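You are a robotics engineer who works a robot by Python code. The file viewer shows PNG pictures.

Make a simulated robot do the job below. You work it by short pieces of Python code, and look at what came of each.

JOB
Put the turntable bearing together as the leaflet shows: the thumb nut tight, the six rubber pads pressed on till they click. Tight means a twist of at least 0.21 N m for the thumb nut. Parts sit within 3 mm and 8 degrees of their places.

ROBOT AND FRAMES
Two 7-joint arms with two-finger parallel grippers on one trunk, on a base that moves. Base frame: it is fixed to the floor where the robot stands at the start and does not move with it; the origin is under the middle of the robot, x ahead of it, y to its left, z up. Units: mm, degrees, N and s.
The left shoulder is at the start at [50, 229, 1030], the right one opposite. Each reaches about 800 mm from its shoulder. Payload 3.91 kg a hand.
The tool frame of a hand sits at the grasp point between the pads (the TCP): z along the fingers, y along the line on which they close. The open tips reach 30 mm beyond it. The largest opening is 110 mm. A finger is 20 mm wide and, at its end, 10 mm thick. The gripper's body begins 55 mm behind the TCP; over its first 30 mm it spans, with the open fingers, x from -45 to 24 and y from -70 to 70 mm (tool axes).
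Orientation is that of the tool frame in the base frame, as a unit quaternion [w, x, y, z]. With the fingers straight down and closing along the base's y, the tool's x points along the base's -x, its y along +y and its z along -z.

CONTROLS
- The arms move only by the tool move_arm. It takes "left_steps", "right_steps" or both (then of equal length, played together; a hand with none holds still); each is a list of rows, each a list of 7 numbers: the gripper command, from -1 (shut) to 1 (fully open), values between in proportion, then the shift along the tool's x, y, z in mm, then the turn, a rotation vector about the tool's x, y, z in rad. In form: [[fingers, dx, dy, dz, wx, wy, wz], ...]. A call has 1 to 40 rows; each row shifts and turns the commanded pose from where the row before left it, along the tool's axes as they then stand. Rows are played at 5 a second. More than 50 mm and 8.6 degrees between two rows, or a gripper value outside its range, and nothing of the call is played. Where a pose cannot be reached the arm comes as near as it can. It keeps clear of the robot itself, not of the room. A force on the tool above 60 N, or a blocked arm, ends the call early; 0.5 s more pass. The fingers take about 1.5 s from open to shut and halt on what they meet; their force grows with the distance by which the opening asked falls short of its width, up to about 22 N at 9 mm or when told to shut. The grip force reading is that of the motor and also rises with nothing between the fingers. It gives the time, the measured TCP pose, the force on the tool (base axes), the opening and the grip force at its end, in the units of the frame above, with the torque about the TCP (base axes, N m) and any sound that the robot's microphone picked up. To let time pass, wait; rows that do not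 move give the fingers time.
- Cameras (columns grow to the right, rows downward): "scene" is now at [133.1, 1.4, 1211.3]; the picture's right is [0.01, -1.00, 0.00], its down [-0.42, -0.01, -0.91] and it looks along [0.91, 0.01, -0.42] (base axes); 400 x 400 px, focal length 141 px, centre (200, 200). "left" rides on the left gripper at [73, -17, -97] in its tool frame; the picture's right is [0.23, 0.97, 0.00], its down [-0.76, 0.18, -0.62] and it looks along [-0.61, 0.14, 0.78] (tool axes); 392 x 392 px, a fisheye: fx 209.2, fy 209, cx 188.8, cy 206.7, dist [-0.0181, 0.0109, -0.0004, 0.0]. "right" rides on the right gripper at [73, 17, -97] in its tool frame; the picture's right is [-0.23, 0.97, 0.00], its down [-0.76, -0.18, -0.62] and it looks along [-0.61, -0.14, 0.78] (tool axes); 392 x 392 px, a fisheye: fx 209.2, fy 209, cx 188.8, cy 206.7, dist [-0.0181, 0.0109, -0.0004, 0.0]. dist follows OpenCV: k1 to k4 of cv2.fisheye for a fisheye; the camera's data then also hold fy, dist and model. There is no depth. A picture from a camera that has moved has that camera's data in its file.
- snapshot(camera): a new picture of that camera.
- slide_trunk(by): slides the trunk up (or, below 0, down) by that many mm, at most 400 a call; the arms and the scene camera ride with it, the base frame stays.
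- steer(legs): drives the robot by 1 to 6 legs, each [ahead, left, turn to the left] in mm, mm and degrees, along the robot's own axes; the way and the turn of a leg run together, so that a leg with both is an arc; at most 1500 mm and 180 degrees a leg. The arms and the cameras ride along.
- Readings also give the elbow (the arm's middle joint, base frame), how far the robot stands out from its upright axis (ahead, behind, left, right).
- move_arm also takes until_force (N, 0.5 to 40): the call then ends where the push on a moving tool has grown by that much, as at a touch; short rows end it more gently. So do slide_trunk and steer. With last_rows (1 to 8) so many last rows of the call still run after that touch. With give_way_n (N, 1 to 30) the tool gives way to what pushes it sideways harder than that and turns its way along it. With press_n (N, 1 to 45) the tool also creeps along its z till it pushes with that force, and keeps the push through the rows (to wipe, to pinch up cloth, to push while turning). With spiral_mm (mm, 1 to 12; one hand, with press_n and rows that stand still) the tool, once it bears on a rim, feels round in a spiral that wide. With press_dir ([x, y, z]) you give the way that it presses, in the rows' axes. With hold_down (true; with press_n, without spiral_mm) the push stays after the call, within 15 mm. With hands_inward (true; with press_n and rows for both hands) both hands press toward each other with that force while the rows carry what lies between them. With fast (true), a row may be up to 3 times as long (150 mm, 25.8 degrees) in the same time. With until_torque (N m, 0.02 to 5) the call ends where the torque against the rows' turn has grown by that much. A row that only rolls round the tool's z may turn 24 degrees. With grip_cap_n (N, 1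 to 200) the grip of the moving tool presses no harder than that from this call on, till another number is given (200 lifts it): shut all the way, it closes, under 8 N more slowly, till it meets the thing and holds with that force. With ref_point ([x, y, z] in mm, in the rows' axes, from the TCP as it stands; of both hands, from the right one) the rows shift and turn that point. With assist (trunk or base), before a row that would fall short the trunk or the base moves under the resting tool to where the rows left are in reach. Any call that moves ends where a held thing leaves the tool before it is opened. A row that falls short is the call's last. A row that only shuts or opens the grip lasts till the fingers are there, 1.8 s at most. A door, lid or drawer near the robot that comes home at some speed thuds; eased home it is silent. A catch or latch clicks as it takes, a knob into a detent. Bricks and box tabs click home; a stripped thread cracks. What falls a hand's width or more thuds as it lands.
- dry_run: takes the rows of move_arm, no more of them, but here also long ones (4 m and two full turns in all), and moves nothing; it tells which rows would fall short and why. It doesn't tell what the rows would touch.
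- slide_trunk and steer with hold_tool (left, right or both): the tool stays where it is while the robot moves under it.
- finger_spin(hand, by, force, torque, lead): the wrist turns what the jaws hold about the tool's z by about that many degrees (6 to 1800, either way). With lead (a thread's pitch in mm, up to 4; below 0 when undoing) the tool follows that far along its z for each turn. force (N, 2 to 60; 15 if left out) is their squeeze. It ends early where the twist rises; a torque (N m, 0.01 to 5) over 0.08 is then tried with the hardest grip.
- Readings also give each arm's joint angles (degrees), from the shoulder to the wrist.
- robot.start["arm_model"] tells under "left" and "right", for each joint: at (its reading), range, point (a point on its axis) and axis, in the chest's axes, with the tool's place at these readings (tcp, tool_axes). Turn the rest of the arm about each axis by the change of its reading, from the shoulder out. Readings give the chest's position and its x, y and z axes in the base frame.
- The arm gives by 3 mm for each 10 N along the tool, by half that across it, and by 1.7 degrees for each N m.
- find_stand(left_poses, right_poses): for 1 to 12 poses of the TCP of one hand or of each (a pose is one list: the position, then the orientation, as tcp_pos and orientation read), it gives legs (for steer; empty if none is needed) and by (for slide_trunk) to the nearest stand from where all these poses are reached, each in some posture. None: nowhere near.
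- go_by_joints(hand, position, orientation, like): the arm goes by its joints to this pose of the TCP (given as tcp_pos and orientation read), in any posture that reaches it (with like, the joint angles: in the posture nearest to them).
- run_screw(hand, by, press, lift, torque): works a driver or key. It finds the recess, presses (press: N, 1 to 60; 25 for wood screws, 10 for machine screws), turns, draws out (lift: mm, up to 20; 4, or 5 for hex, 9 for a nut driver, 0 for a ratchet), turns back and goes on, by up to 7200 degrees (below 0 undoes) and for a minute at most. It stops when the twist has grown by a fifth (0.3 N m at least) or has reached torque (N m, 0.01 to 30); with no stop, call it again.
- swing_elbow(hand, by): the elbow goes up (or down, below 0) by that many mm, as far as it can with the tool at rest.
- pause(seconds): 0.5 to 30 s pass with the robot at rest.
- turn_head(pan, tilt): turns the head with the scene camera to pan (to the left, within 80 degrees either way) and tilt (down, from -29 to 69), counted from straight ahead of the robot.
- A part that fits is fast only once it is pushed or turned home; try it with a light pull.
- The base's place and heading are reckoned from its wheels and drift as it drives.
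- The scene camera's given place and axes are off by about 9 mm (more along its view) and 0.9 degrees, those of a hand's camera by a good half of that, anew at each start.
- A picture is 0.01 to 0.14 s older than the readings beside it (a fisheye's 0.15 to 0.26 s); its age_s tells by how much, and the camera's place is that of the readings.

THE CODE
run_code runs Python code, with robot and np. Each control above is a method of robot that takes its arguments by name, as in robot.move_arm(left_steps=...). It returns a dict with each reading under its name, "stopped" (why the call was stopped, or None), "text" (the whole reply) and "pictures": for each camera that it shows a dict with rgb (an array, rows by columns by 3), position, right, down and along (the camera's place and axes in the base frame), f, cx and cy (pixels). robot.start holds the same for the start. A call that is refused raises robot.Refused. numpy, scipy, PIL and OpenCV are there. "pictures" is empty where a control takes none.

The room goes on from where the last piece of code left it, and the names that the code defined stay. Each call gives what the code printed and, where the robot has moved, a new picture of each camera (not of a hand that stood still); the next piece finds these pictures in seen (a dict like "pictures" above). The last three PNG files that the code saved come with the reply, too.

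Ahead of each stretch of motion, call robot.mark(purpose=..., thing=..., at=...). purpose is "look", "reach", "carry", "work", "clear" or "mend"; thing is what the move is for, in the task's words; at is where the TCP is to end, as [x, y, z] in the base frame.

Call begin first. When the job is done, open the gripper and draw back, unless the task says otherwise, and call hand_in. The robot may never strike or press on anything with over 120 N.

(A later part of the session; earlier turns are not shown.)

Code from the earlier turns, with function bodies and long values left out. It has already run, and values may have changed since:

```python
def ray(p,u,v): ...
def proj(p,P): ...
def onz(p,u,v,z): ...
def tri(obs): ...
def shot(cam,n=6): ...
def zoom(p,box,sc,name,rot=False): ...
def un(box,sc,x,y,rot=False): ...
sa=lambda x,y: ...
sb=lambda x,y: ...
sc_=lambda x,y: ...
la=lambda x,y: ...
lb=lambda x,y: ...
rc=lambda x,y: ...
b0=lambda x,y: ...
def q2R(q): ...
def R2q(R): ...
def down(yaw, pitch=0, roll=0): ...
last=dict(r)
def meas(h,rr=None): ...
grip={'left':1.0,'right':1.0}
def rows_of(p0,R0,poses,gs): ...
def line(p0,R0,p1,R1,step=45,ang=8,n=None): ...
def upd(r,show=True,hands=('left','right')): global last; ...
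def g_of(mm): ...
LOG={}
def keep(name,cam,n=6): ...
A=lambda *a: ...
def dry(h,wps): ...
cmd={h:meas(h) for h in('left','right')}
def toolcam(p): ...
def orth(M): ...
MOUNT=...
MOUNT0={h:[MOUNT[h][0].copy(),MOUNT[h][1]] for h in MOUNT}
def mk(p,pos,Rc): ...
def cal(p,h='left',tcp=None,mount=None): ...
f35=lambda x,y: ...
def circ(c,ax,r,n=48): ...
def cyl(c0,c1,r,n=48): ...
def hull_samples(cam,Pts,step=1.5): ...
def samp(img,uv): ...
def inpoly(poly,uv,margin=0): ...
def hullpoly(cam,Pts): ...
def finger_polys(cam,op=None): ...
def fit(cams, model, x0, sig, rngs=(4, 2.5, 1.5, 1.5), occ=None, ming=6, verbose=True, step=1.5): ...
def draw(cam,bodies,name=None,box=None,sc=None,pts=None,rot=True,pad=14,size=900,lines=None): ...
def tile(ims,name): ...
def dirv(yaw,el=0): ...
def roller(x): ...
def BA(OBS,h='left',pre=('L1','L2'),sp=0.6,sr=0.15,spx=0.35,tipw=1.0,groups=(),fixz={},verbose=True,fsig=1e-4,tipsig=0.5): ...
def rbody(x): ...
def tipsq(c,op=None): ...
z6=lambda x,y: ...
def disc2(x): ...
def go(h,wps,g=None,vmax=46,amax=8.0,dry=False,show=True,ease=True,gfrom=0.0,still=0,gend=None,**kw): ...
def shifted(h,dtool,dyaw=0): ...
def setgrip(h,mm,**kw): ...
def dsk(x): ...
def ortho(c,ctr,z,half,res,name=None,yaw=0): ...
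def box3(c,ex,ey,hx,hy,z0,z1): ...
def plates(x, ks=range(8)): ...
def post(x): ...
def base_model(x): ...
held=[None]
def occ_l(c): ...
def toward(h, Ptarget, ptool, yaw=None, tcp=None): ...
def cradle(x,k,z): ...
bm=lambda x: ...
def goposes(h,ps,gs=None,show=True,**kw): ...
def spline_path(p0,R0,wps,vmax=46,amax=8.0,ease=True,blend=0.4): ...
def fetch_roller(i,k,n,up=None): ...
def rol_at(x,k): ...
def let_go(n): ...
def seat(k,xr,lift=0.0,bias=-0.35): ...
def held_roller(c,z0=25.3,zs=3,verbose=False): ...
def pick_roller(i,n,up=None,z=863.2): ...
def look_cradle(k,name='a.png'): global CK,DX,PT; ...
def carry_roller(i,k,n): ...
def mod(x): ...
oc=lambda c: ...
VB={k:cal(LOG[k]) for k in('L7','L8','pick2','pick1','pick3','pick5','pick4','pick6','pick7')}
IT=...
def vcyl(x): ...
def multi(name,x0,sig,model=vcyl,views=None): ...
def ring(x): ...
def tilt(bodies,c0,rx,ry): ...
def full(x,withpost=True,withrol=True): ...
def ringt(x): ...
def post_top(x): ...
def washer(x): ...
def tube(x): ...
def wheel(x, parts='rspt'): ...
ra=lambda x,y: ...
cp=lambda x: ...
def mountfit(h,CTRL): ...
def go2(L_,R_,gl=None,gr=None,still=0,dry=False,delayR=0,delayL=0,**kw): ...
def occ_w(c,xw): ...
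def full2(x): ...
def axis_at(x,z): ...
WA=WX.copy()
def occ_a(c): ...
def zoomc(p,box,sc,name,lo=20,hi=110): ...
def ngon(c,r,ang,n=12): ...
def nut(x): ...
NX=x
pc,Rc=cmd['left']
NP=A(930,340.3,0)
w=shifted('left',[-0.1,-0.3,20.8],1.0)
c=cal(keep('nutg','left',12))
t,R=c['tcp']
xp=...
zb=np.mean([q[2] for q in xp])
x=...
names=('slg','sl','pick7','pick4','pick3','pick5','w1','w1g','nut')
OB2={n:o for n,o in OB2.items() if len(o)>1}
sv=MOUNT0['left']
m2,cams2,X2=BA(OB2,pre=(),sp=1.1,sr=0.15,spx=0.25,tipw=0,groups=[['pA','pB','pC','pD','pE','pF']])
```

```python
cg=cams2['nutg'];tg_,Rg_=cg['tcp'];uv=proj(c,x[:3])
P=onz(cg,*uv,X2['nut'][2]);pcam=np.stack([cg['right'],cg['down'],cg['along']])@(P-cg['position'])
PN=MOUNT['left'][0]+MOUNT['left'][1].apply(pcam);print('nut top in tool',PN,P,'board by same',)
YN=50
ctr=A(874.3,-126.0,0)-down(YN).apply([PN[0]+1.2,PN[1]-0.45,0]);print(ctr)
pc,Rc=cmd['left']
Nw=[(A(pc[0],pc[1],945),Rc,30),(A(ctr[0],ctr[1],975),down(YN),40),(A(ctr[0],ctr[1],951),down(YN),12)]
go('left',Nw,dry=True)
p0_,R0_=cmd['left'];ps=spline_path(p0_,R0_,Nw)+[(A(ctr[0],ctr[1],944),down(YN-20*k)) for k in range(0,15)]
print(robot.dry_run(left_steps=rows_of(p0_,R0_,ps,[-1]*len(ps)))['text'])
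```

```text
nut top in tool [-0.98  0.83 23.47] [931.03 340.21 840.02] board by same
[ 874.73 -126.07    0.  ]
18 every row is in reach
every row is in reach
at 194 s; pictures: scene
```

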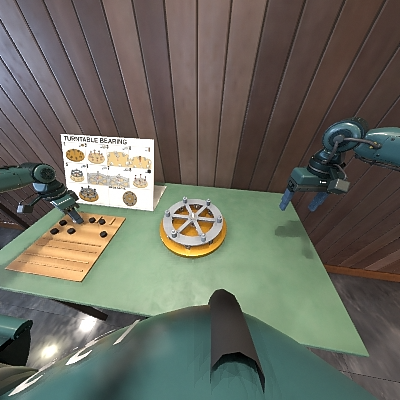

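```python
robot.mark(purpose="carry",thing="the thumb nut onto the post",at=[874.5,-126,943])
go('left',Nw,still=2)
c=cal(keep('nuth','left',12));t,R=c['tcp']
held[0]=[cyl([-1,.6,23.5],[-1,.6,35],16.3)]
xn=fit([c],nut,[*(t+R.apply([-1,.6,23.5])),16.1,95,10.5,4.0],[4,4,0,0.3,8,1,.3],rngs=(3,2,1.5),occ=finger_polys,step=1);print('nut',R.inv().apply(xn[:3]-t))
WA[:4]=[874.3,-125.8,868.3,17.6];WA[17:]=0
xa=fit([c],wheel,WA,[5,5,4,5]+[0]*13+[.3,.3],rngs=(5,3,2,1.5),occ=occ_l)
print('post top by wheel',R.inv().apply(xa[:3]+[0,0,36]-t))
draw(c,wheel(xa)+nut(xn),'a.png',box=(20,0,370,280),sc=4)
draw(c,nut(xn),'b.png',box=(150,125,230,215),sc=10,lines=[circ(xa[:3]+[0,0,16.3],[0,0,1],14),circ(xa[:3]+[0,0,16.3],[0,0,1],4),circ(xa[:3]+[0,0,36],[0,0,1],4)])
```

```text
t 198.3 stopped: None
  left tcp_pos=[874.9, -126.5, 949.9] orientation=[-0.001, -0.421, 0.907, 0.001] force=[0.5, 0.7, -0.4] moment=[-0.03, 0.03, -0.02] opening=30.2 finger_force=22.4 q= [104.2, 23.6, -109.2, 92.6, 102.8, -76.5, 126.8]
  > left joints allow a turn about the tool's z of: [300.0, -60.0]
  err [ 0.17 -0.43 -1.1 ] [ 0.06  0.15 -0.2 ] moved [ -54.7 -466.    86. ]
fit [ 875.33 -125.2   926.4    16.04   96.74   10.5     4.33] sd [0.06 0.05 0.   0.05 1.08 0.25 0.06] n 171 med 0.22
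nut [-1.3   0.45 23.5 ]
fit [ 873.69 -124.66  870.51   17.61  112.01   80.67    4.5    13.47    8.95   98.24    9.1    25.41    3.74   31.62    8.64   10.57   84.     -0.14   -0.19] sd [0.03 0.03 0.04 0.02 0.   0.   0.   0.   0.   0.   0.   0.   0.   0.   0.   0.   0.   0.04 0.04] n 1171 med 0.25
post top by wheel [-0.66  2.   43.39]
at 198 s; pictures: scene, left, a.png, b.png
```

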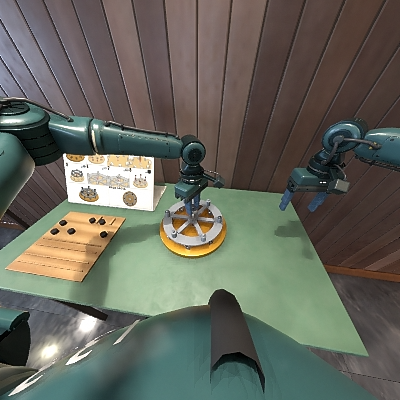

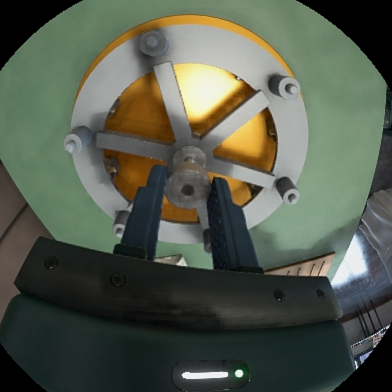

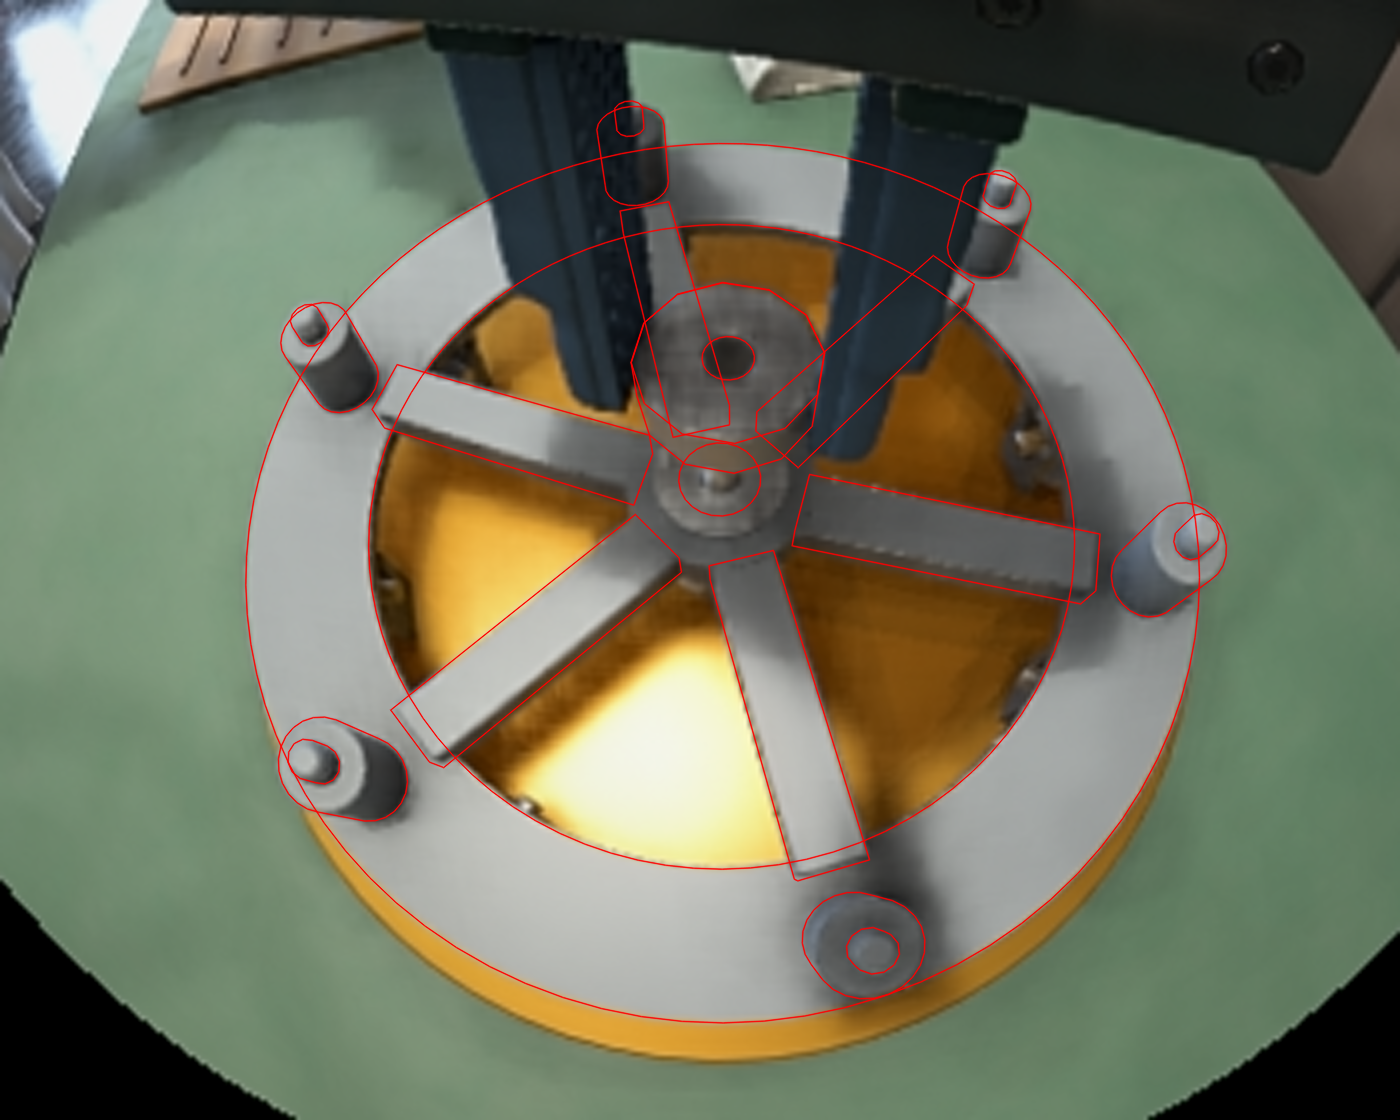

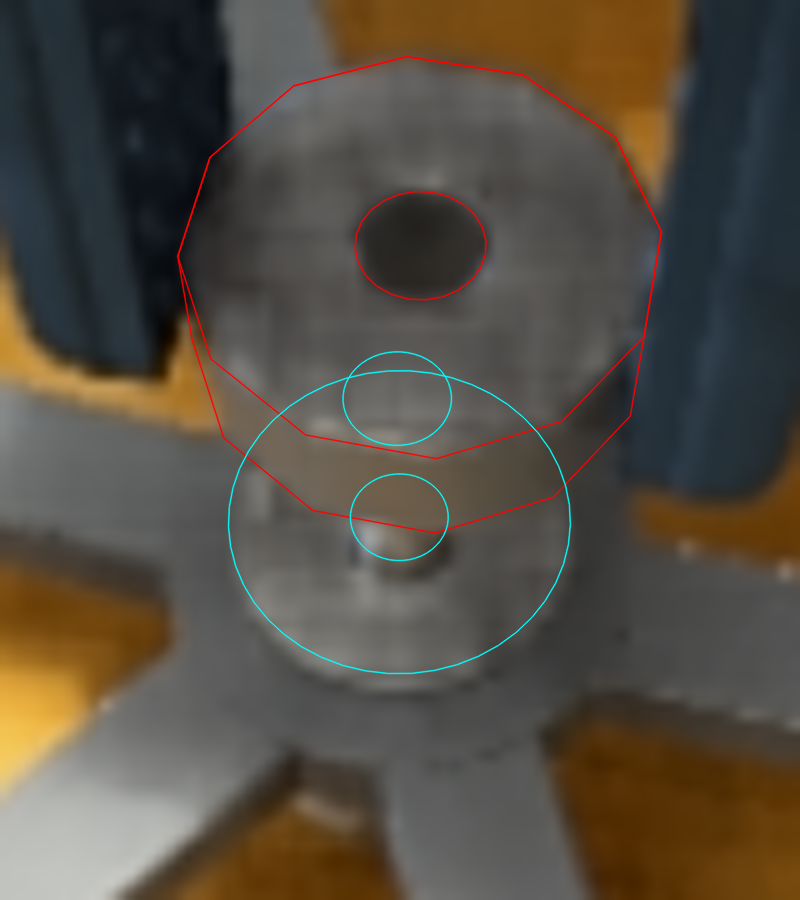

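```python
pc,Rc=cmd['left'];d=meas('left')[1].apply([0.55,1.5,0])
goposes('left',[(pc+d+[0,0,-z],Rc) for z in(0.6,2,3.3,4.4,5.4,6.4,7.4,8.4,9.4,10.4,11.4,12.4)],until_force=3.5)
def nutstate(name,ztop=23.5,box=(150,135,230,225),show=True):
    global xa,xn
    c=cal(keep(name,'left',10));t,R=c['tcp']
    xa=fit([c],wheel,xa,[5,5,4,5]+[0]*13+[.3,.3],rngs=(5,3,2,1.5),occ=occ_l,verbose=False)
    pw=R.inv().apply(xa[:3]+[0,0,33.5]-t);print('post top in tool',pw,'wheel',xa[:4],xa[17:])
    draw(c,[],'b.png',box=box,sc=10,lines=[circ(xa[:3]+[0,0,13.5],[0,0,1],14)])
    return c,pw
c,pw=nutstate('nutt');t,R=c['tcp']
xn=fit([c],nut,[*(t+R.apply([-1.3,.45,23.5])),16.05,96,10.5,4.3],[4,4,0,0.3,8,1,.3],rngs=(3,2,1.5),occ=finger_polys,step=1);print('nut',R.inv().apply(xn[:3]-t))
```

```text
t 201.0 stopped: None
  left tcp_pos=[873.3, -125.7, 937.7] orientation=[-0.001, -0.421, 0.907, 0.001] force=[0.3, -0.3, 0.4] moment=[-0.03, 0.0, 0.0] opening=30.2 finger_force=21.8 q= [103.2, 23.6, -109.7, 93.1, 101.7, -75.4, 127.4]
  > left joints allow a turn about the tool's z of: [300.0, -60.0]
  err [ 0.07 -0.18 -0.9 ] [ 0.06  0.15 -0.2 ] moved [ -1.6   0.8 -12.2]
post top in tool [-1.43  0.09 34.89] wheel [ 874.06 -124.51  869.31   17.74] [-0.17 -0.14]
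fit [ 873.81 -124.38  914.2    16.12   96.37   10.65    4.33] sd [0.05 0.05 0.   0.05 0.94 0.23 0.06] n 177 med 0.18
nut [-1.36  0.4  23.5 ]
at 201 s; pictures: scene, left, b.png
```

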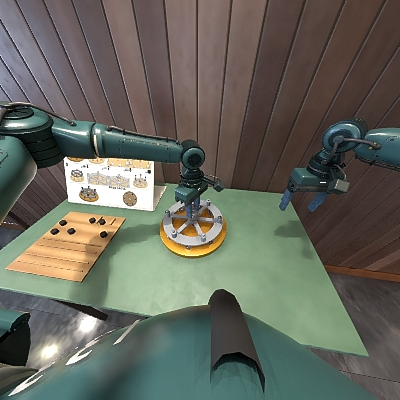

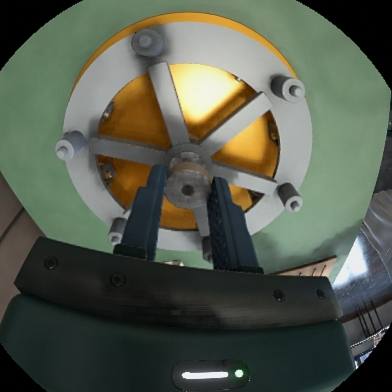

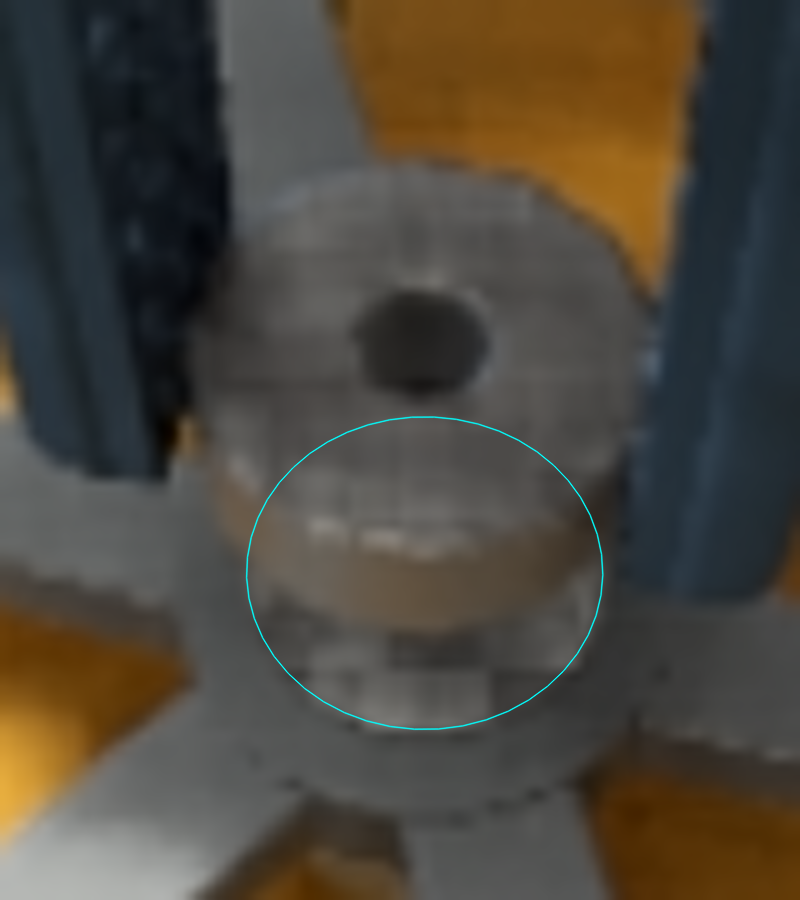

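```python
pc,Rc=cmd['left']
goposes('left',[(pc+[0,0,-z],Rc) for z in np.arange(1,10.1,1.0)],until_force=3.5)
c,pw=nutstate('nutt2');t,R=c['tcp']
xn=fit([c],nut,[*(t+R.apply([-1.3,.45,23.5])),16.05,96,10.5,4.3],[4,4,0,0.3,8,1,.3],rngs=(3,2,1.5),occ=finger_polys,step=1);print('nut',R.inv().apply(xn[:3]-t))
```

```text
t 203.4 stopped: None
  left tcp_pos=[873.1, -125.8, 927.9] orientation=[-0.001, -0.421, 0.907, 0.0] force=[1.1, -1.9, -1.3] moment=[-0.08, -0.07, 0.0] opening=29.1 finger_force=22.1 q= [103.4, 23.4, -111.3, 93.2, 101.9, -73.6, 127.2]
  > left joints allow a turn about the tool's z of: [300.0, -60.0]
  err [-0.13 -0.28 -0.7 ] [-0.05  0.1  -0.2 ] moved [-0.2 -0.1 -9.8]
post top in tool [-1.34  0.21 24.82] wheel [ 873.76 -124.66  869.58   17.7 ] [-0.21 -0.14]
fit [ 873.33 -125.18  904.4    16.12   99.36   10.58    2.63] sd [0.06 0.07 0.   0.05 1.02 0.26 0.11] n 151 med 0.21
nut [-0.66  0.21 23.5 ]
at 203 s; pictures: scene, left, b.png
```

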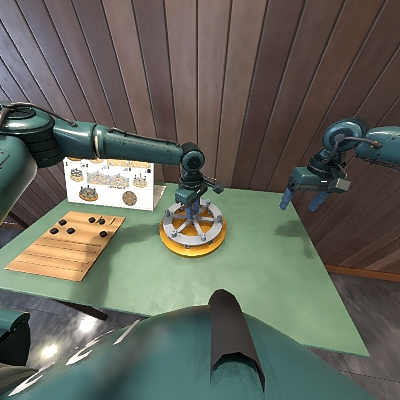

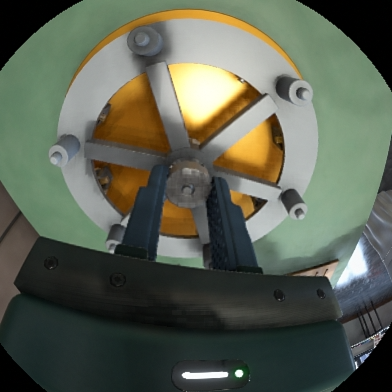

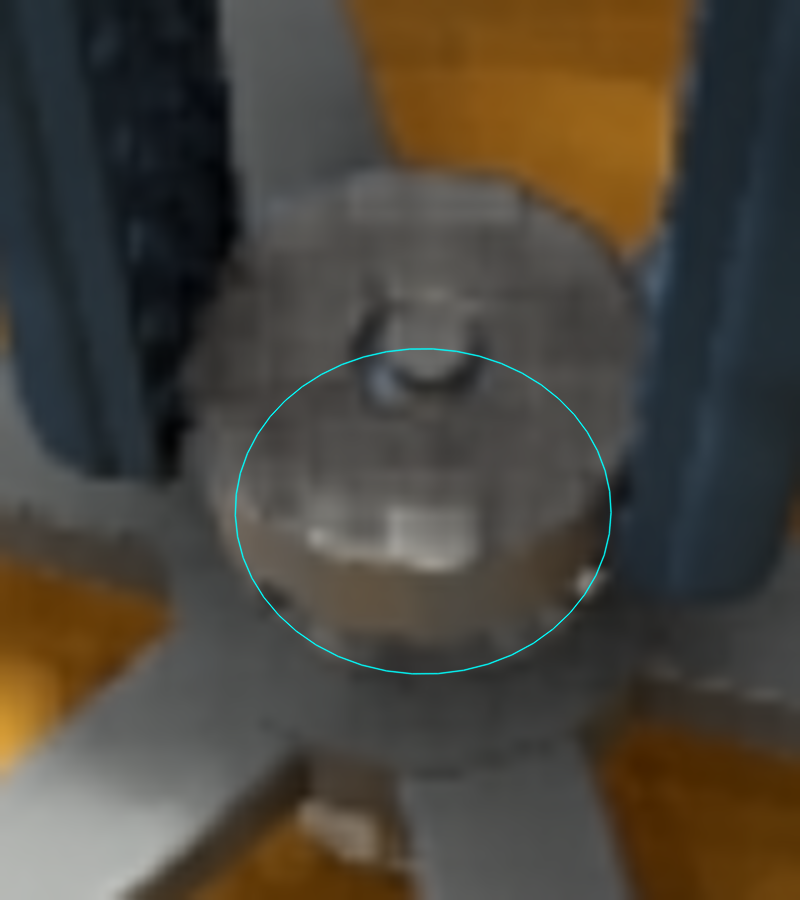

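```python
pc,Rc=cmd['left']
goposes('left',[(pc+[0,0,-z],Rc) for z in np.arange(0.8,7.3,0.8)],until_force=3.5)
c,pw=nutstate('nutt3');t,R=c['tcp']
xn=fit([c],lambda x:nut(x)[::2],[*(t+R.apply([-0.8,.3,23.5])),16.05,99,10.5,4.3],[4,4,0,0.3,8,1,0],rngs=(3,2,1.5),occ=finger_polys,step=1);print('nut',R.inv().apply(xn[:3]-t))
zoom(cal(keep('Rn','right',10),'right'),(325,100,392,190),10,'c.png',True)
```

```text
t 204.5 stopped: stopped in row 3 (left hand): the force on the tool changed by as much as was asked; the commanded pose now lies on the row's line, as far along as the tool got
  left tcp_pos=[873.1, -125.9, 927.9] orientation=[-0.002, -0.421, 0.907, 0.0] force=[1.1, -0.8, 0.6] moment=[-0.1, -0.02, -0.02] opening=29.0 finger_force=22.3 q= [103.3, 23.2, -111.3, 93.0, 101.9, -73.8, 127.2]
  > left joints allow a turn about the tool's z of: [300.0, -60.0]
  > stopped in row 3 (left hand): the force on the tool changed by as much as was asked; the commanded pose now lies on the row's line, as far along as the tool got
  err [-0.13 -0.38  6.5 ] [-0.1   0.21 -0.2 ] moved [ 0.  -0.1  0. ]
post top in tool [-1.06  0.62 23.74] wheel [ 873.22 -124.73  870.66   17.75] [-0.08 -0.04]
fit [ 873.09 -125.5   904.4    15.94   99.78   10.51    4.3 ] sd [0.07 0.07 0.   0.05 0.97 0.26 0.  ] n 134 med 0.2
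nut [-0.39  0.23 23.5 ]
at 205 s; pictures: scene, b.png, c.png
```

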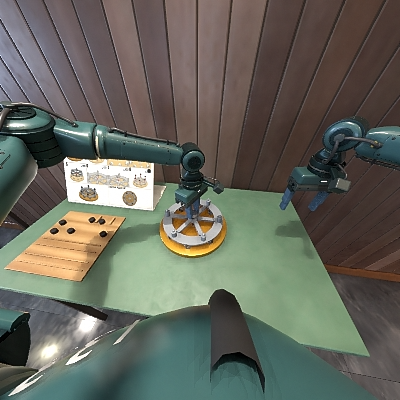

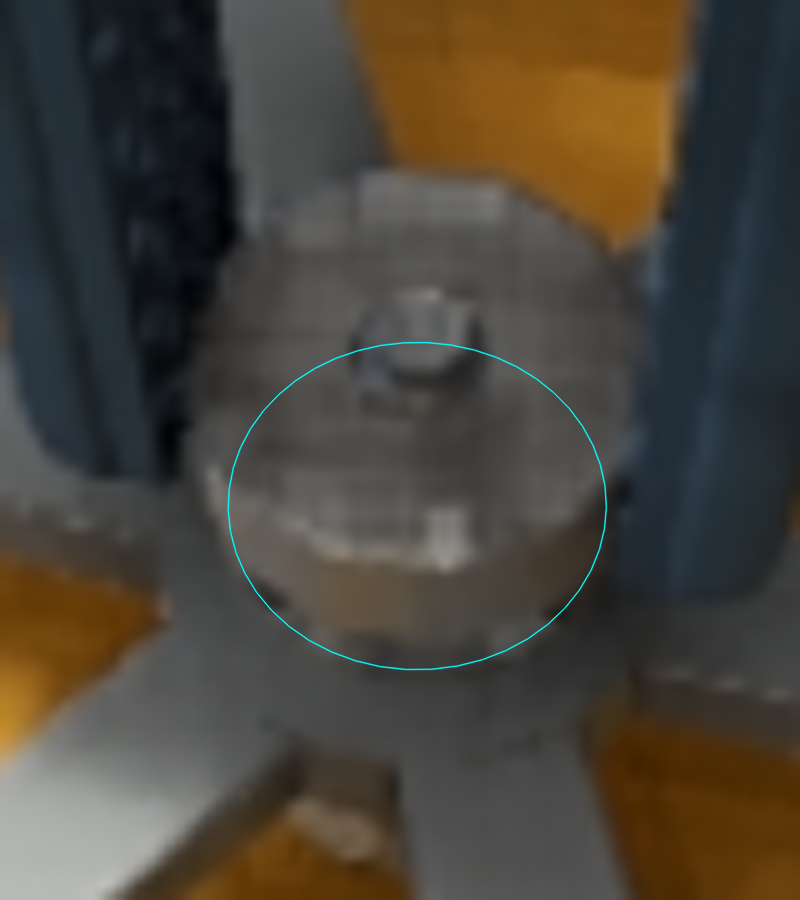

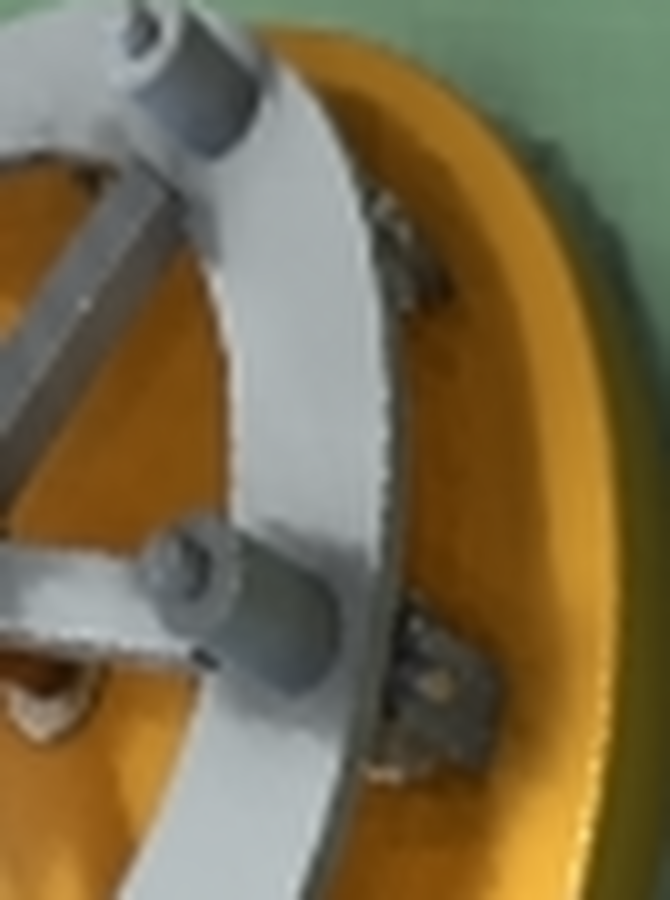

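```python
robot.mark(purpose="work",thing="screw the thumb nut down",at=[873.2,-125.8,922])
a=np.radians(22)
rows=[[-1,0,0,0,0,0,a*f] for f in [.5]+[1]*12+[.4]]
r=upd(robot.move_arm(left_steps=rows,press_n=3,until_torque=0.15),hands=('left',));cmd['left']=meas('left')
c,pw=nutstate('nutt4');t,R=c['tcp']
```

```text
t 207.9 stopped: None
  left tcp_pos=[873.6, -125.9, 927.1] orientation=[0.0, 0.891, -0.453, 0.0] force=[0.5, -3.8, 2.3] moment=[0.05, 0.04, 0.05] opening=29.0 finger_force=21.8 q= [90.1, 26.0, -93.9, 93.1, 90.0, -86.1, -155.2]
  > left joints allow a turn about the tool's z of: [10.0, -320.0]
post top in tool [-1.14  0.1  22.79] wheel [ 872.85 -125.04  870.81   13.96] [ 0.12 -0.16]
at 208 s; pictures: scene, left, b.png
```

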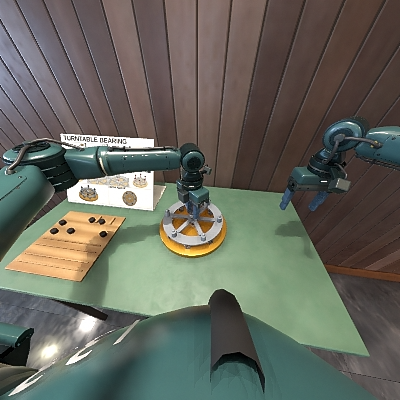

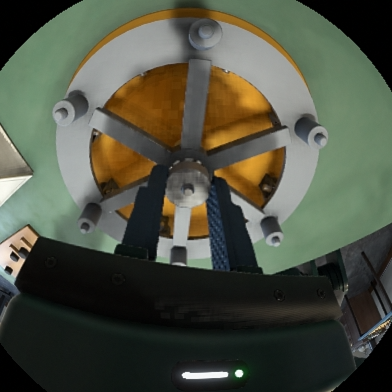

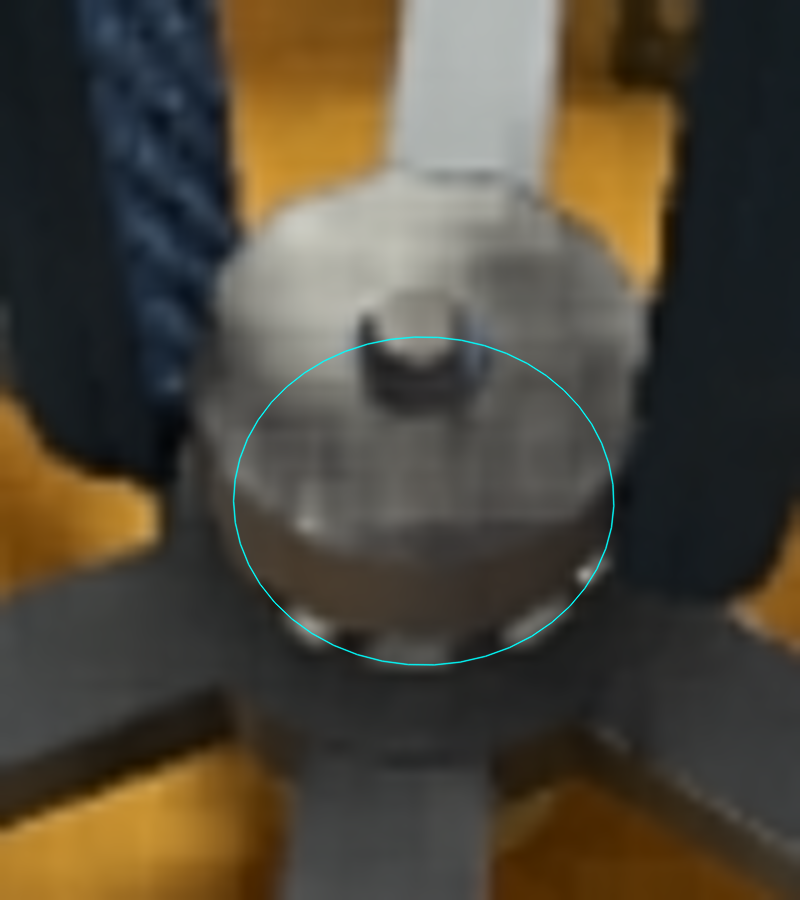

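```python
a_=LOG['Rn'];b_=keep('Rn2','right',10)
tile([draw(cal(q,'right'),[],box=(320,45,392,195),sc=6) for q in(a_,b_)],'c.png')
r=upd(robot.finger_spin(hand='left',by=1440,force=15,torque=0.3,lead=1.25),hands=('left',))
cmd['left']=meas('left');grip['left']=g_of(last['left_opening'])
c,pw=nutstate('nuts1')
```

```text
t 275.1 stopped: None
  left tcp_pos=[872.5, -125.9, 924.0] orientation=[-0.001, 0.924, -0.382, 0.003] force=[0.0, 0.3, 0.2] moment=[-0.04, 0.01, -0.02] opening=45.2 finger_force=0.0 q= [72.0, 23.6, -70.4, 93.4, 73.5, -102.7, -148.4]
  > fingers rolled: 1070.0
  > strokes: 7
post top in tool [-1.14  0.02 19.62] wheel [ 871.81 -125.12  870.88   17.78] [-0.02  0.01]
at 275 s; pictures: scene, left, c.png, b.png
```

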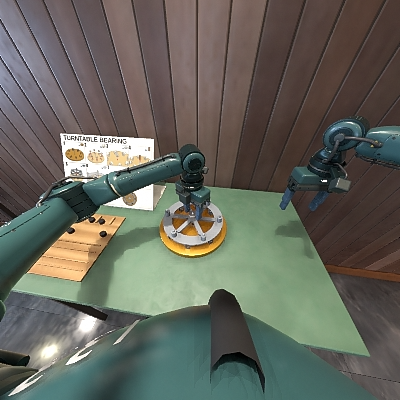

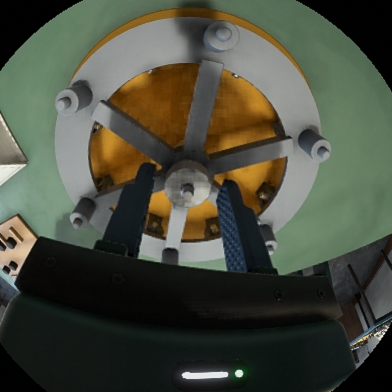

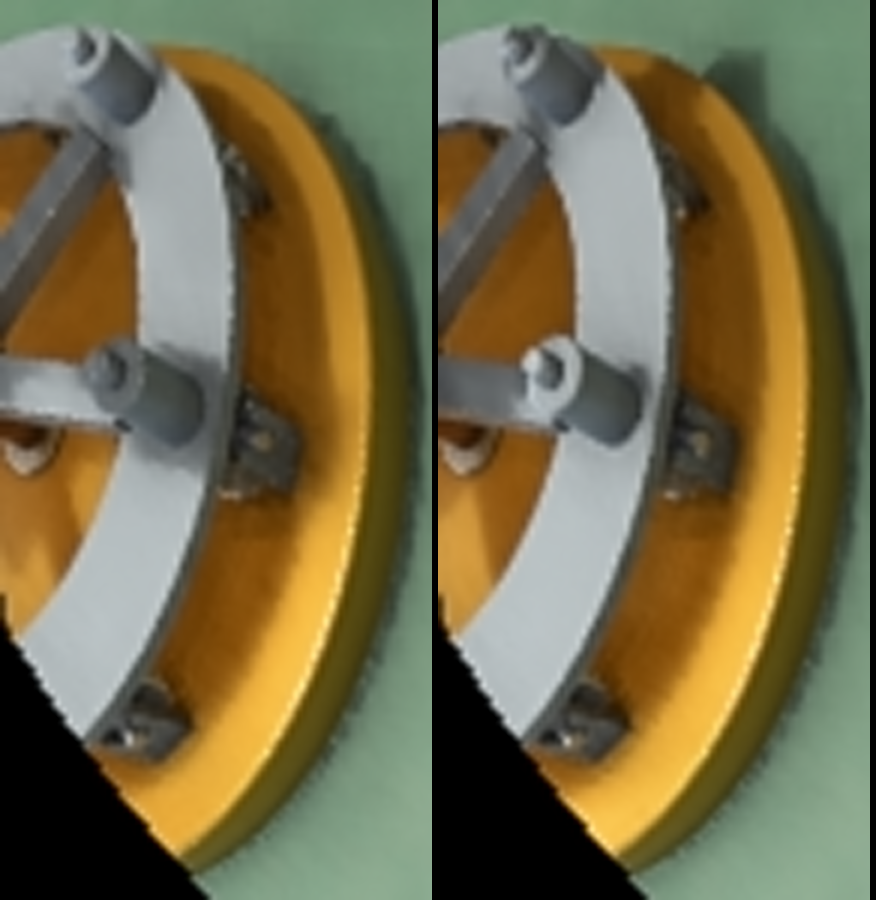

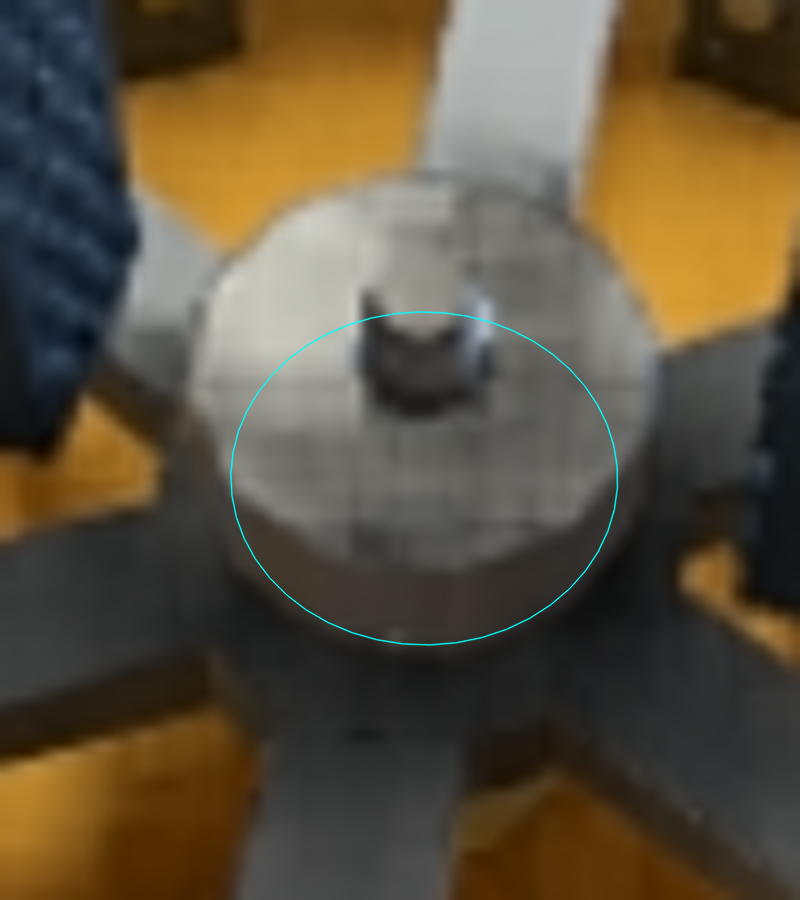

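```python
print(r['text']);print({k:v for k,v in r.items() if k not in('text','pictures') and not k.startswith(('left_','right_'))})
```

```text
time: 275.1
left_tcp_pos: [872.5, -125.9, 924.0]
left_orientation: [-0.001, 0.924, -0.382, 0.003]
left_force: [0.0, 0.3, 0.2]
left_mean force: [0.17, 0.16, -0.06]
left_moment: [-0.04, 0.01, -0.02]
left_opening: 45.2
left_finger_force: 0.0
left_joint angles: [72.0, 23.6, -70.4, 93.4, 73.5, -102.7, -148.4]
left_elbow: [786.1, 155.5, 1051.4]
right_tcp_pos: [810.9, -449.4, 1000.2]
right_orientation: [-0.001, 0.052, 0.999, 0.0]
right_force: [-0.5, 1.0, -0.3]
right_mean force: [0.17, -0.16, -0.05]
right_moment: [0.01, 0.01, -0.01]
right_opening: 80.0
right_finger_force: 0.0
right_joint angles: [102.3, 50.9, -97.0, 98.1, -82.0, 91.5, -138.9]
right_elbow: [555.3, -607.9, 1179.4]
trunk travel left (down, up): [-358.0, 145.0]
robot x, y, heading: [396.8, -107.7, -11.5]
stands out: [567.0, 295.0, 403.0, 522.0]
chest position: [395.8, -106.7, 1136.2]
chest axes: [[0.9794, -0.2019, 0.0], [0.2019, 0.9794, 0.0], [0.0, 0.0, 1.0]]
head pan, tilt: [7.9, 42.0]
fingers rolled: 1070.0
strokes: 7
{'stopped': None, 'time': 275.1, 'trunk travel left (down, up)': [-358.0, 145.0], 'robot x, y, heading': [396.8, -107.7, -11.5], 'stands out': [567.0, 295.0, 403.0, 522.0], 'chest position': [395.8, -106.7, 1136.2], 'chest axes': [[0.9794, -0.2019, 0.0], [0.2019, 0.9794, 0.0], [0.0, 0.0, 1.0]], 'head pan, tilt': [7.9, 42.0], 'fingers rolled': 1070.0, 'strokes': 7}
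at 275 s; pictures: none, as the robot has not moved
```

```python
g=grip['left'];a=np.radians(-240/11.0)
rows=[[g,0,0,0,0,0,a*f] for f in [.55]+[1]*10+[.45]]
upd(robot.move_arm(left_steps=rows),hands=('left',));print(last['left_elbow'])
r=upd(robot.finger_spin(hand='left',by=1080,force=15,torque=0.3,lead=1.25),hands=('left',));print(r['left_elbow'],r['text'][-200:])
cmd['left']=meas('left');grip['left']=g_of(last['left_opening'])
xa[3]=17.7
c,pw=nutstate('nuts2')
```

```text
t 278.0 stopped: None
  left tcp_pos=[872.5, -126.1, 924.5] orientation=[0.003, -0.133, 0.991, 0.001] force=[0.1, 0.0, 0.2] moment=[-0.03, 0.01, 0.02] opening=45.2 finger_force=0.0 q= [72.7, 23.8, -71.5, 93.2, 74.1, -101.9, 92.1]
  > left joints allow a turn about the tool's z of: [260.0, -80.0]
[786.7, 153.5, 1058.7]
t 312.0 stopped: the twist at the wrist rose to the torque asked for
  left tcp_pos=[872.1, -124.9, 922.3] orientation=[0.004, -0.284, 0.959, 0.0] force=[-0.1, 1.0, -0.3] moment=[0.01, -0.01, 0.0] opening=48.1 finger_force=0.1 q= [60.1, 17.9, -54.4, 93.3, 59.9, -114.1, 104.2]
  > fingers rolled: 274.0
  > strokes: 5
  > stopped: the twist at the wrist rose to the torque asked for
[768.0, 132.1, 1000.2] ]
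chest axes: [[0.9794, -0.2019, 0.0], [0.2019, 0.9794, 0.0], [0.0, 0.0, 1.0]]
head pan, tilt: [7.9, 42.0]
fingers rolled: 274.0
strokes: 5
stopped: the twist at the wrist rose to the torque asked for
post top in tool [-1.69  0.56 18.11] wheel [ 873.36 -123.47  870.71   17.78] [-0.06 -0.24]
at 312 s; pictures: scene, left, b.png
```

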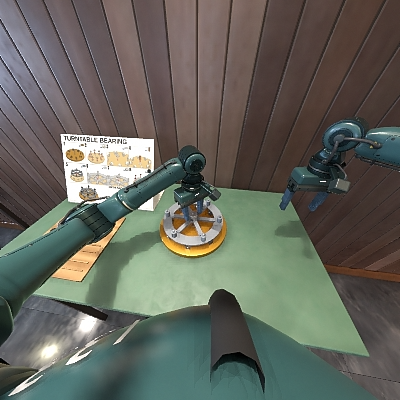

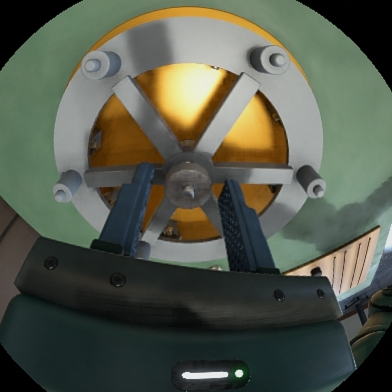

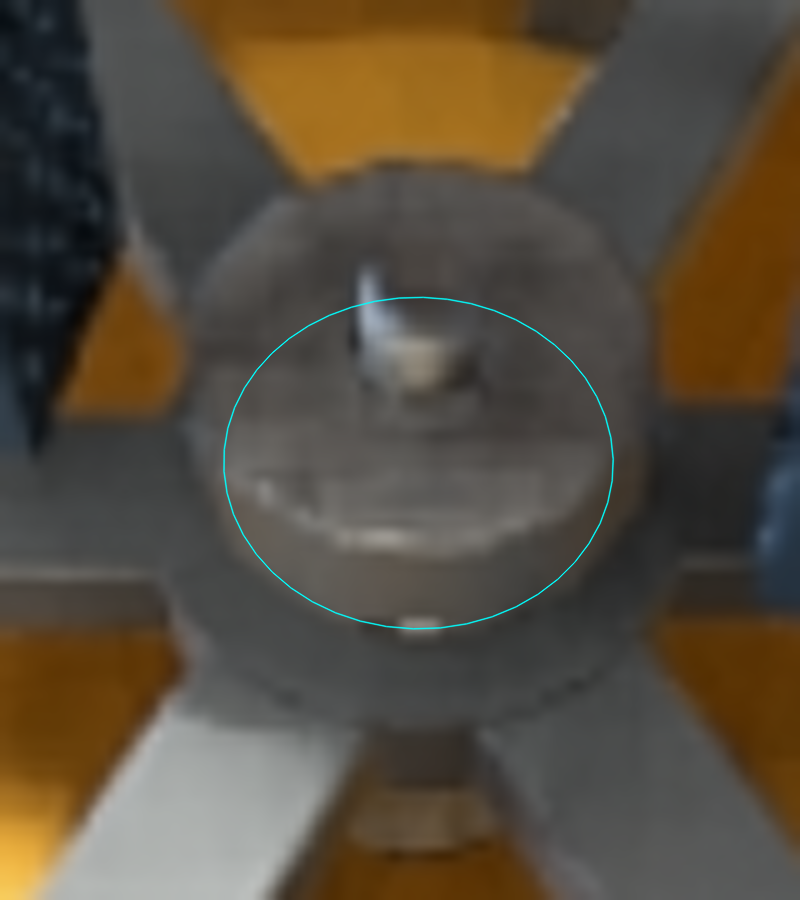

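```python
t,R=c['tcp']
xn=fit([c],lambda x:nut(x)[::2],[*(t+R.apply([-1.3,.45,23.3])),16.05,10,10.5,4.3],[4,4,0,0.3,15,1,0],rngs=(3,2,1.5),occ=finger_polys,step=1)
P=xn[:3];d=P-c['position'];d/=np.linalg.norm(d);ax=xa[:3]
s_=((ax-P)[:2]@d[:2])/(d[:2]@d[:2]);Pn=P+d*s_;print('nut top over wheel underside',Pn[2]-xa[2],'-> over washer',Pn[2]-xa[2]-13.5)
PADS={'A':(856,209.6,-12),'B':(917.6,241,-102),'C':(928.5,284,-102),'D':(878.7,337,-12),'E':(923,393.7,-12),'F':(881.7,398.4,-12)}
pc,Rc=cmd['left'];P=PADS['A']
W1=[(A(pc[0],pc[1],965),Rc,25),(A(P[0],P[1],945),down(P[2])),(A(P[0],P[1],861),down(P[2]),22)]
go('left',W1,dry=True)
```

```text
fit [ 872.96 -123.82  899.01   16.18   14.81   10.27    4.3 ] sd [0.06 0.06 0.   0.05 0.96 0.23 0.  ] n 200 med 0.28
nut top over wheel underside 27.533286786033955 -> over washer 14.033286786033955
14 every row is in reach
at 312 s; pictures: scene
```

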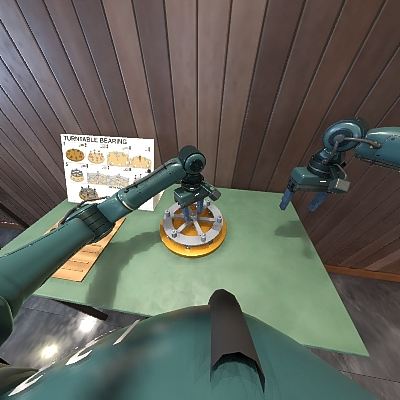

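```python
robot.mark(purpose="clear",thing="the thumb nut",at=[872.3,-125,965])
upd(robot.swing_elbow(hand='left',by=160),hands=('left',));print(last['left_elbow'])
pm,Rm=meas('left');cmd['left']=((pm+cmd['left'][0])/2,Rm);held[0]=None
robot.mark(purpose="reach",thing="rubber pad 1 of 6",at=[P[0],P[1],861])
pc,Rc=cmd['left']
go('left',[(A(pc[0],pc[1],965),Rc,25),(A(P[0],P[1],945),down(P[2])),(A(P[0],P[1],878),down(P[2]),22)],g=g_of(33),gfrom=0.25,still=1);print(last['left_elbow'])
c=cal(keep('padA','left',8));t,R=c['tcp']
x=fit([c],vcyl,[P[0],P[1],824.3,11,12.5],[4,4,4,0,0],rngs=(5,3,2,1.5),occ=finger_polys,step=1);print(R.inv().apply(x[:3]-t))
draw(c,vcyl(x),'a.png',box=(140,130,240,220),sc=9)
```

```text
t 313.8 stopped: None
  left tcp_pos=[872.1, -124.7, 922.2] orientation=[0.004, -0.284, 0.959, 0.0] force=[-0.8, -0.3, 0.3] moment=[0.04, -0.01, 0.0] opening=48.1 finger_force=0.0 q= [95.1, 25.1, -101.6, 93.3, 93.7, -80.5, 112.0]
[795.1, 156.7, 1161.0]
t 316.9 stopped: None
  left tcp_pos=[857.5, 207.7, 878.2] orientation=[-0.001, 0.105, 0.994, -0.001] force=[0.8, -0.6, 0.5] moment=[0.01, 0.0, 0.02] opening=33.0 finger_force=0.1 q= [90.7, 79.5, -104.4, 108.6, 85.8, -77.0, 29.2]
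  > left joints allow a turn about the tool's z of: [200.0, -140.0]
  err [ 1.5 -1.9  0.2] [-0.1   0.13 -0.06] moved [-14.6 332.4 -44. ]
[626.5, 384.8, 1135.7]
fit [856.03 208.74 822.22  11.    12.5 ] sd [0.22 0.05 0.42 0.   0.  ] n 104 med 0.14
[ 1.56  0.83 55.98]
at 317 s; pictures: scene, left, a.png
```

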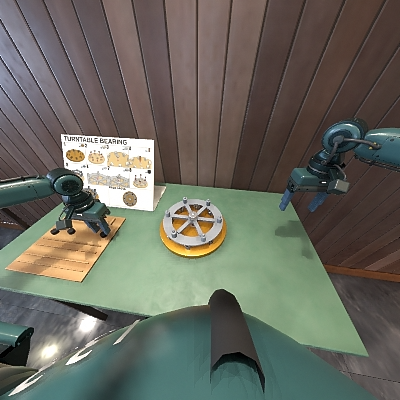

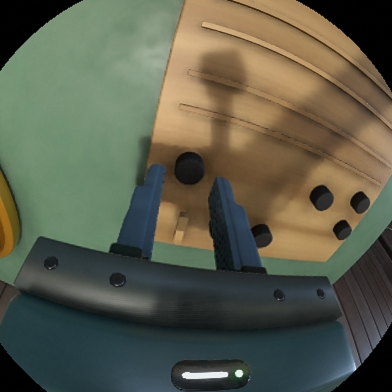

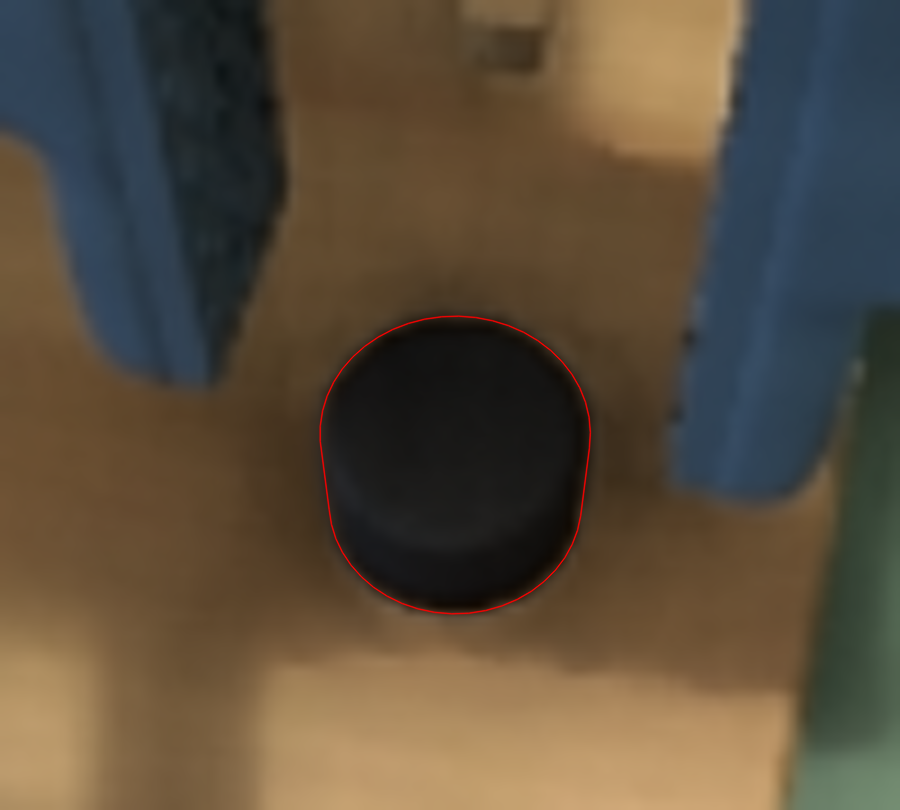

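```python
w=shifted('left',[2.7,0.4,20.7])
go('left',[w],vmax=12,gend=-1)
def held_pad(c,z=35,zs=1.0):
    t,R=c['tcp']
    def m_(x):
        b=t+R.apply(x[:3]);ax=R.apply([np.radians(x[5]),0,-1]);return [(cyl(b,b+ax*x[4],x[3]),[])]
    x=fit([c],m_,[-1.2,0.45,z,11,12.5,0],[3,0.3,zs,0,0,0],rngs=(4,3,2,1.5),occ=finger_polys,step=1,verbose=False,ming=3)
    return x,m_(x)
c=cal(keep('padAg','left',8));t,R=c['tcp'];xh,b=held_pad(c);print('held',xh)
for n in('pD','pE','pF'): xx=fit([c],vcyl,[*IT[n][:2],824.3,11,12.5],[4,4,4,0,0],rngs=(4,2,1.5),occ=finger_polys,step=1,verbose=False);print(xx[:3],t[2]-xx[2])
WA[:4]=[873.6,-125.3,870.3,17.75]
def stud(x,k,z=None): return A(x[0],x[1],x[2]+(x[13] if z is None else z))+x[9]*dirv(x[3]+60*k)
k=1;Q=stud(WA,k);print(Q)
cmd['left']=(cmd['left'][0]+[0.7,-1.0,0],cmd['left'][1])
robot.mark(purpose="carry",thing="rubber pad 1 of 6 to its stud",at=[Q[0],Q[1],931])
pc,Rc=cmd['left']
go('left',[(A(pc[0],pc[1],945),Rc,30),(A(Q[0],Q[1],965),down(-35)),(A(Q[0],Q[1],946),down(-35),12)],still=2)
c=cal(keep('st1','left',12));t,R=c['tcp'];xh,b=held_pad(c);print('held',xh)
held[0]=[cyl([xh[0],.45,xh[2]-13],[xh[0],.45,xh[2]],11.3)]
xa=fit([c],lambda x:wheel(x)[:-1],WA,[5,5,4,5]+[0]*13+[.3,.3],rngs=(5,3,2,1.5),occ=occ_l)
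print('stud top in tool',R.inv().apply(stud(xa,k)-t))
draw(c,wheel(xa)+b,'a.png',box=(20,0,370,280),sc=4)
draw(c,wheel(xa)+b,'b.png',box=(155,125,225,205),sc=11)
```

```text
t 318.2 stopped: None
  left tcp_pos=[854.2, 209.3, 858.4] orientation=[-0.001, 0.105, 0.994, 0.0] force=[-0.2, 1.8, 3.6] moment=[0.03, -0.04, 0.0] opening=21.0 finger_force=21.7 q= [88.2, 79.2, -105.4, 108.2, 84.2, -73.9, 29.5]
  > left joints allow a turn about the tool's z of: [200.0, -140.0]
  err [ 0.8  -1.22  1.1 ] [ 0.01  0.11 -0.06] moved [ -3.3   1.6 -19.8]
held [-1.34  0.24 33.4  11.   12.5   0.  ]
[877.72 336.88 825.89] 32.50534303918653
[922.55 394.08 825.86] 32.54489107793552
[881.45 399.51 825.37] 33.034986728469676
[894.44 -29.3  901.92]
t 320.9 stopped: None
  left tcp_pos=[893.4, -29.8, 945.8] orientation=[-0.001, 0.301, 0.954, -0.002] force=[-0.4, -0.6, -0.1] moment=[-0.02, 0.02, -0.01] opening=20.9 finger_force=22.1 q= [96.6, 41.1, -99.4, 98.9, 94.4, -84.1, 33.9]
  > left joints allow a turn about the tool's z of: [200.0, -140.0]
  err [-1.04 -0.5  -0.2 ] [-0.18  0.18 -0.02] moved [  39.2 -239.1   87.4]
held [-1.32  0.4  33.21 11.   12.5   0.  ]
fit [ 872.76 -126.28  871.38   17.6   112.01   80.67    4.5    13.47    8.95   98.24    9.1    25.41    3.74   31.62    8.64   10.57   84.     -0.1    -0.31] sd [0.03 0.05 0.07 0.03 0.   0.   0.   0.   0.   0.   0.   0.   0.   0.   0.   0.   0.   0.05 0.06] n 979 med 0.35
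stud top in tool [-0.7   0.01 42.79]
at 321 s; pictures: scene, left, a.png, b.png
```

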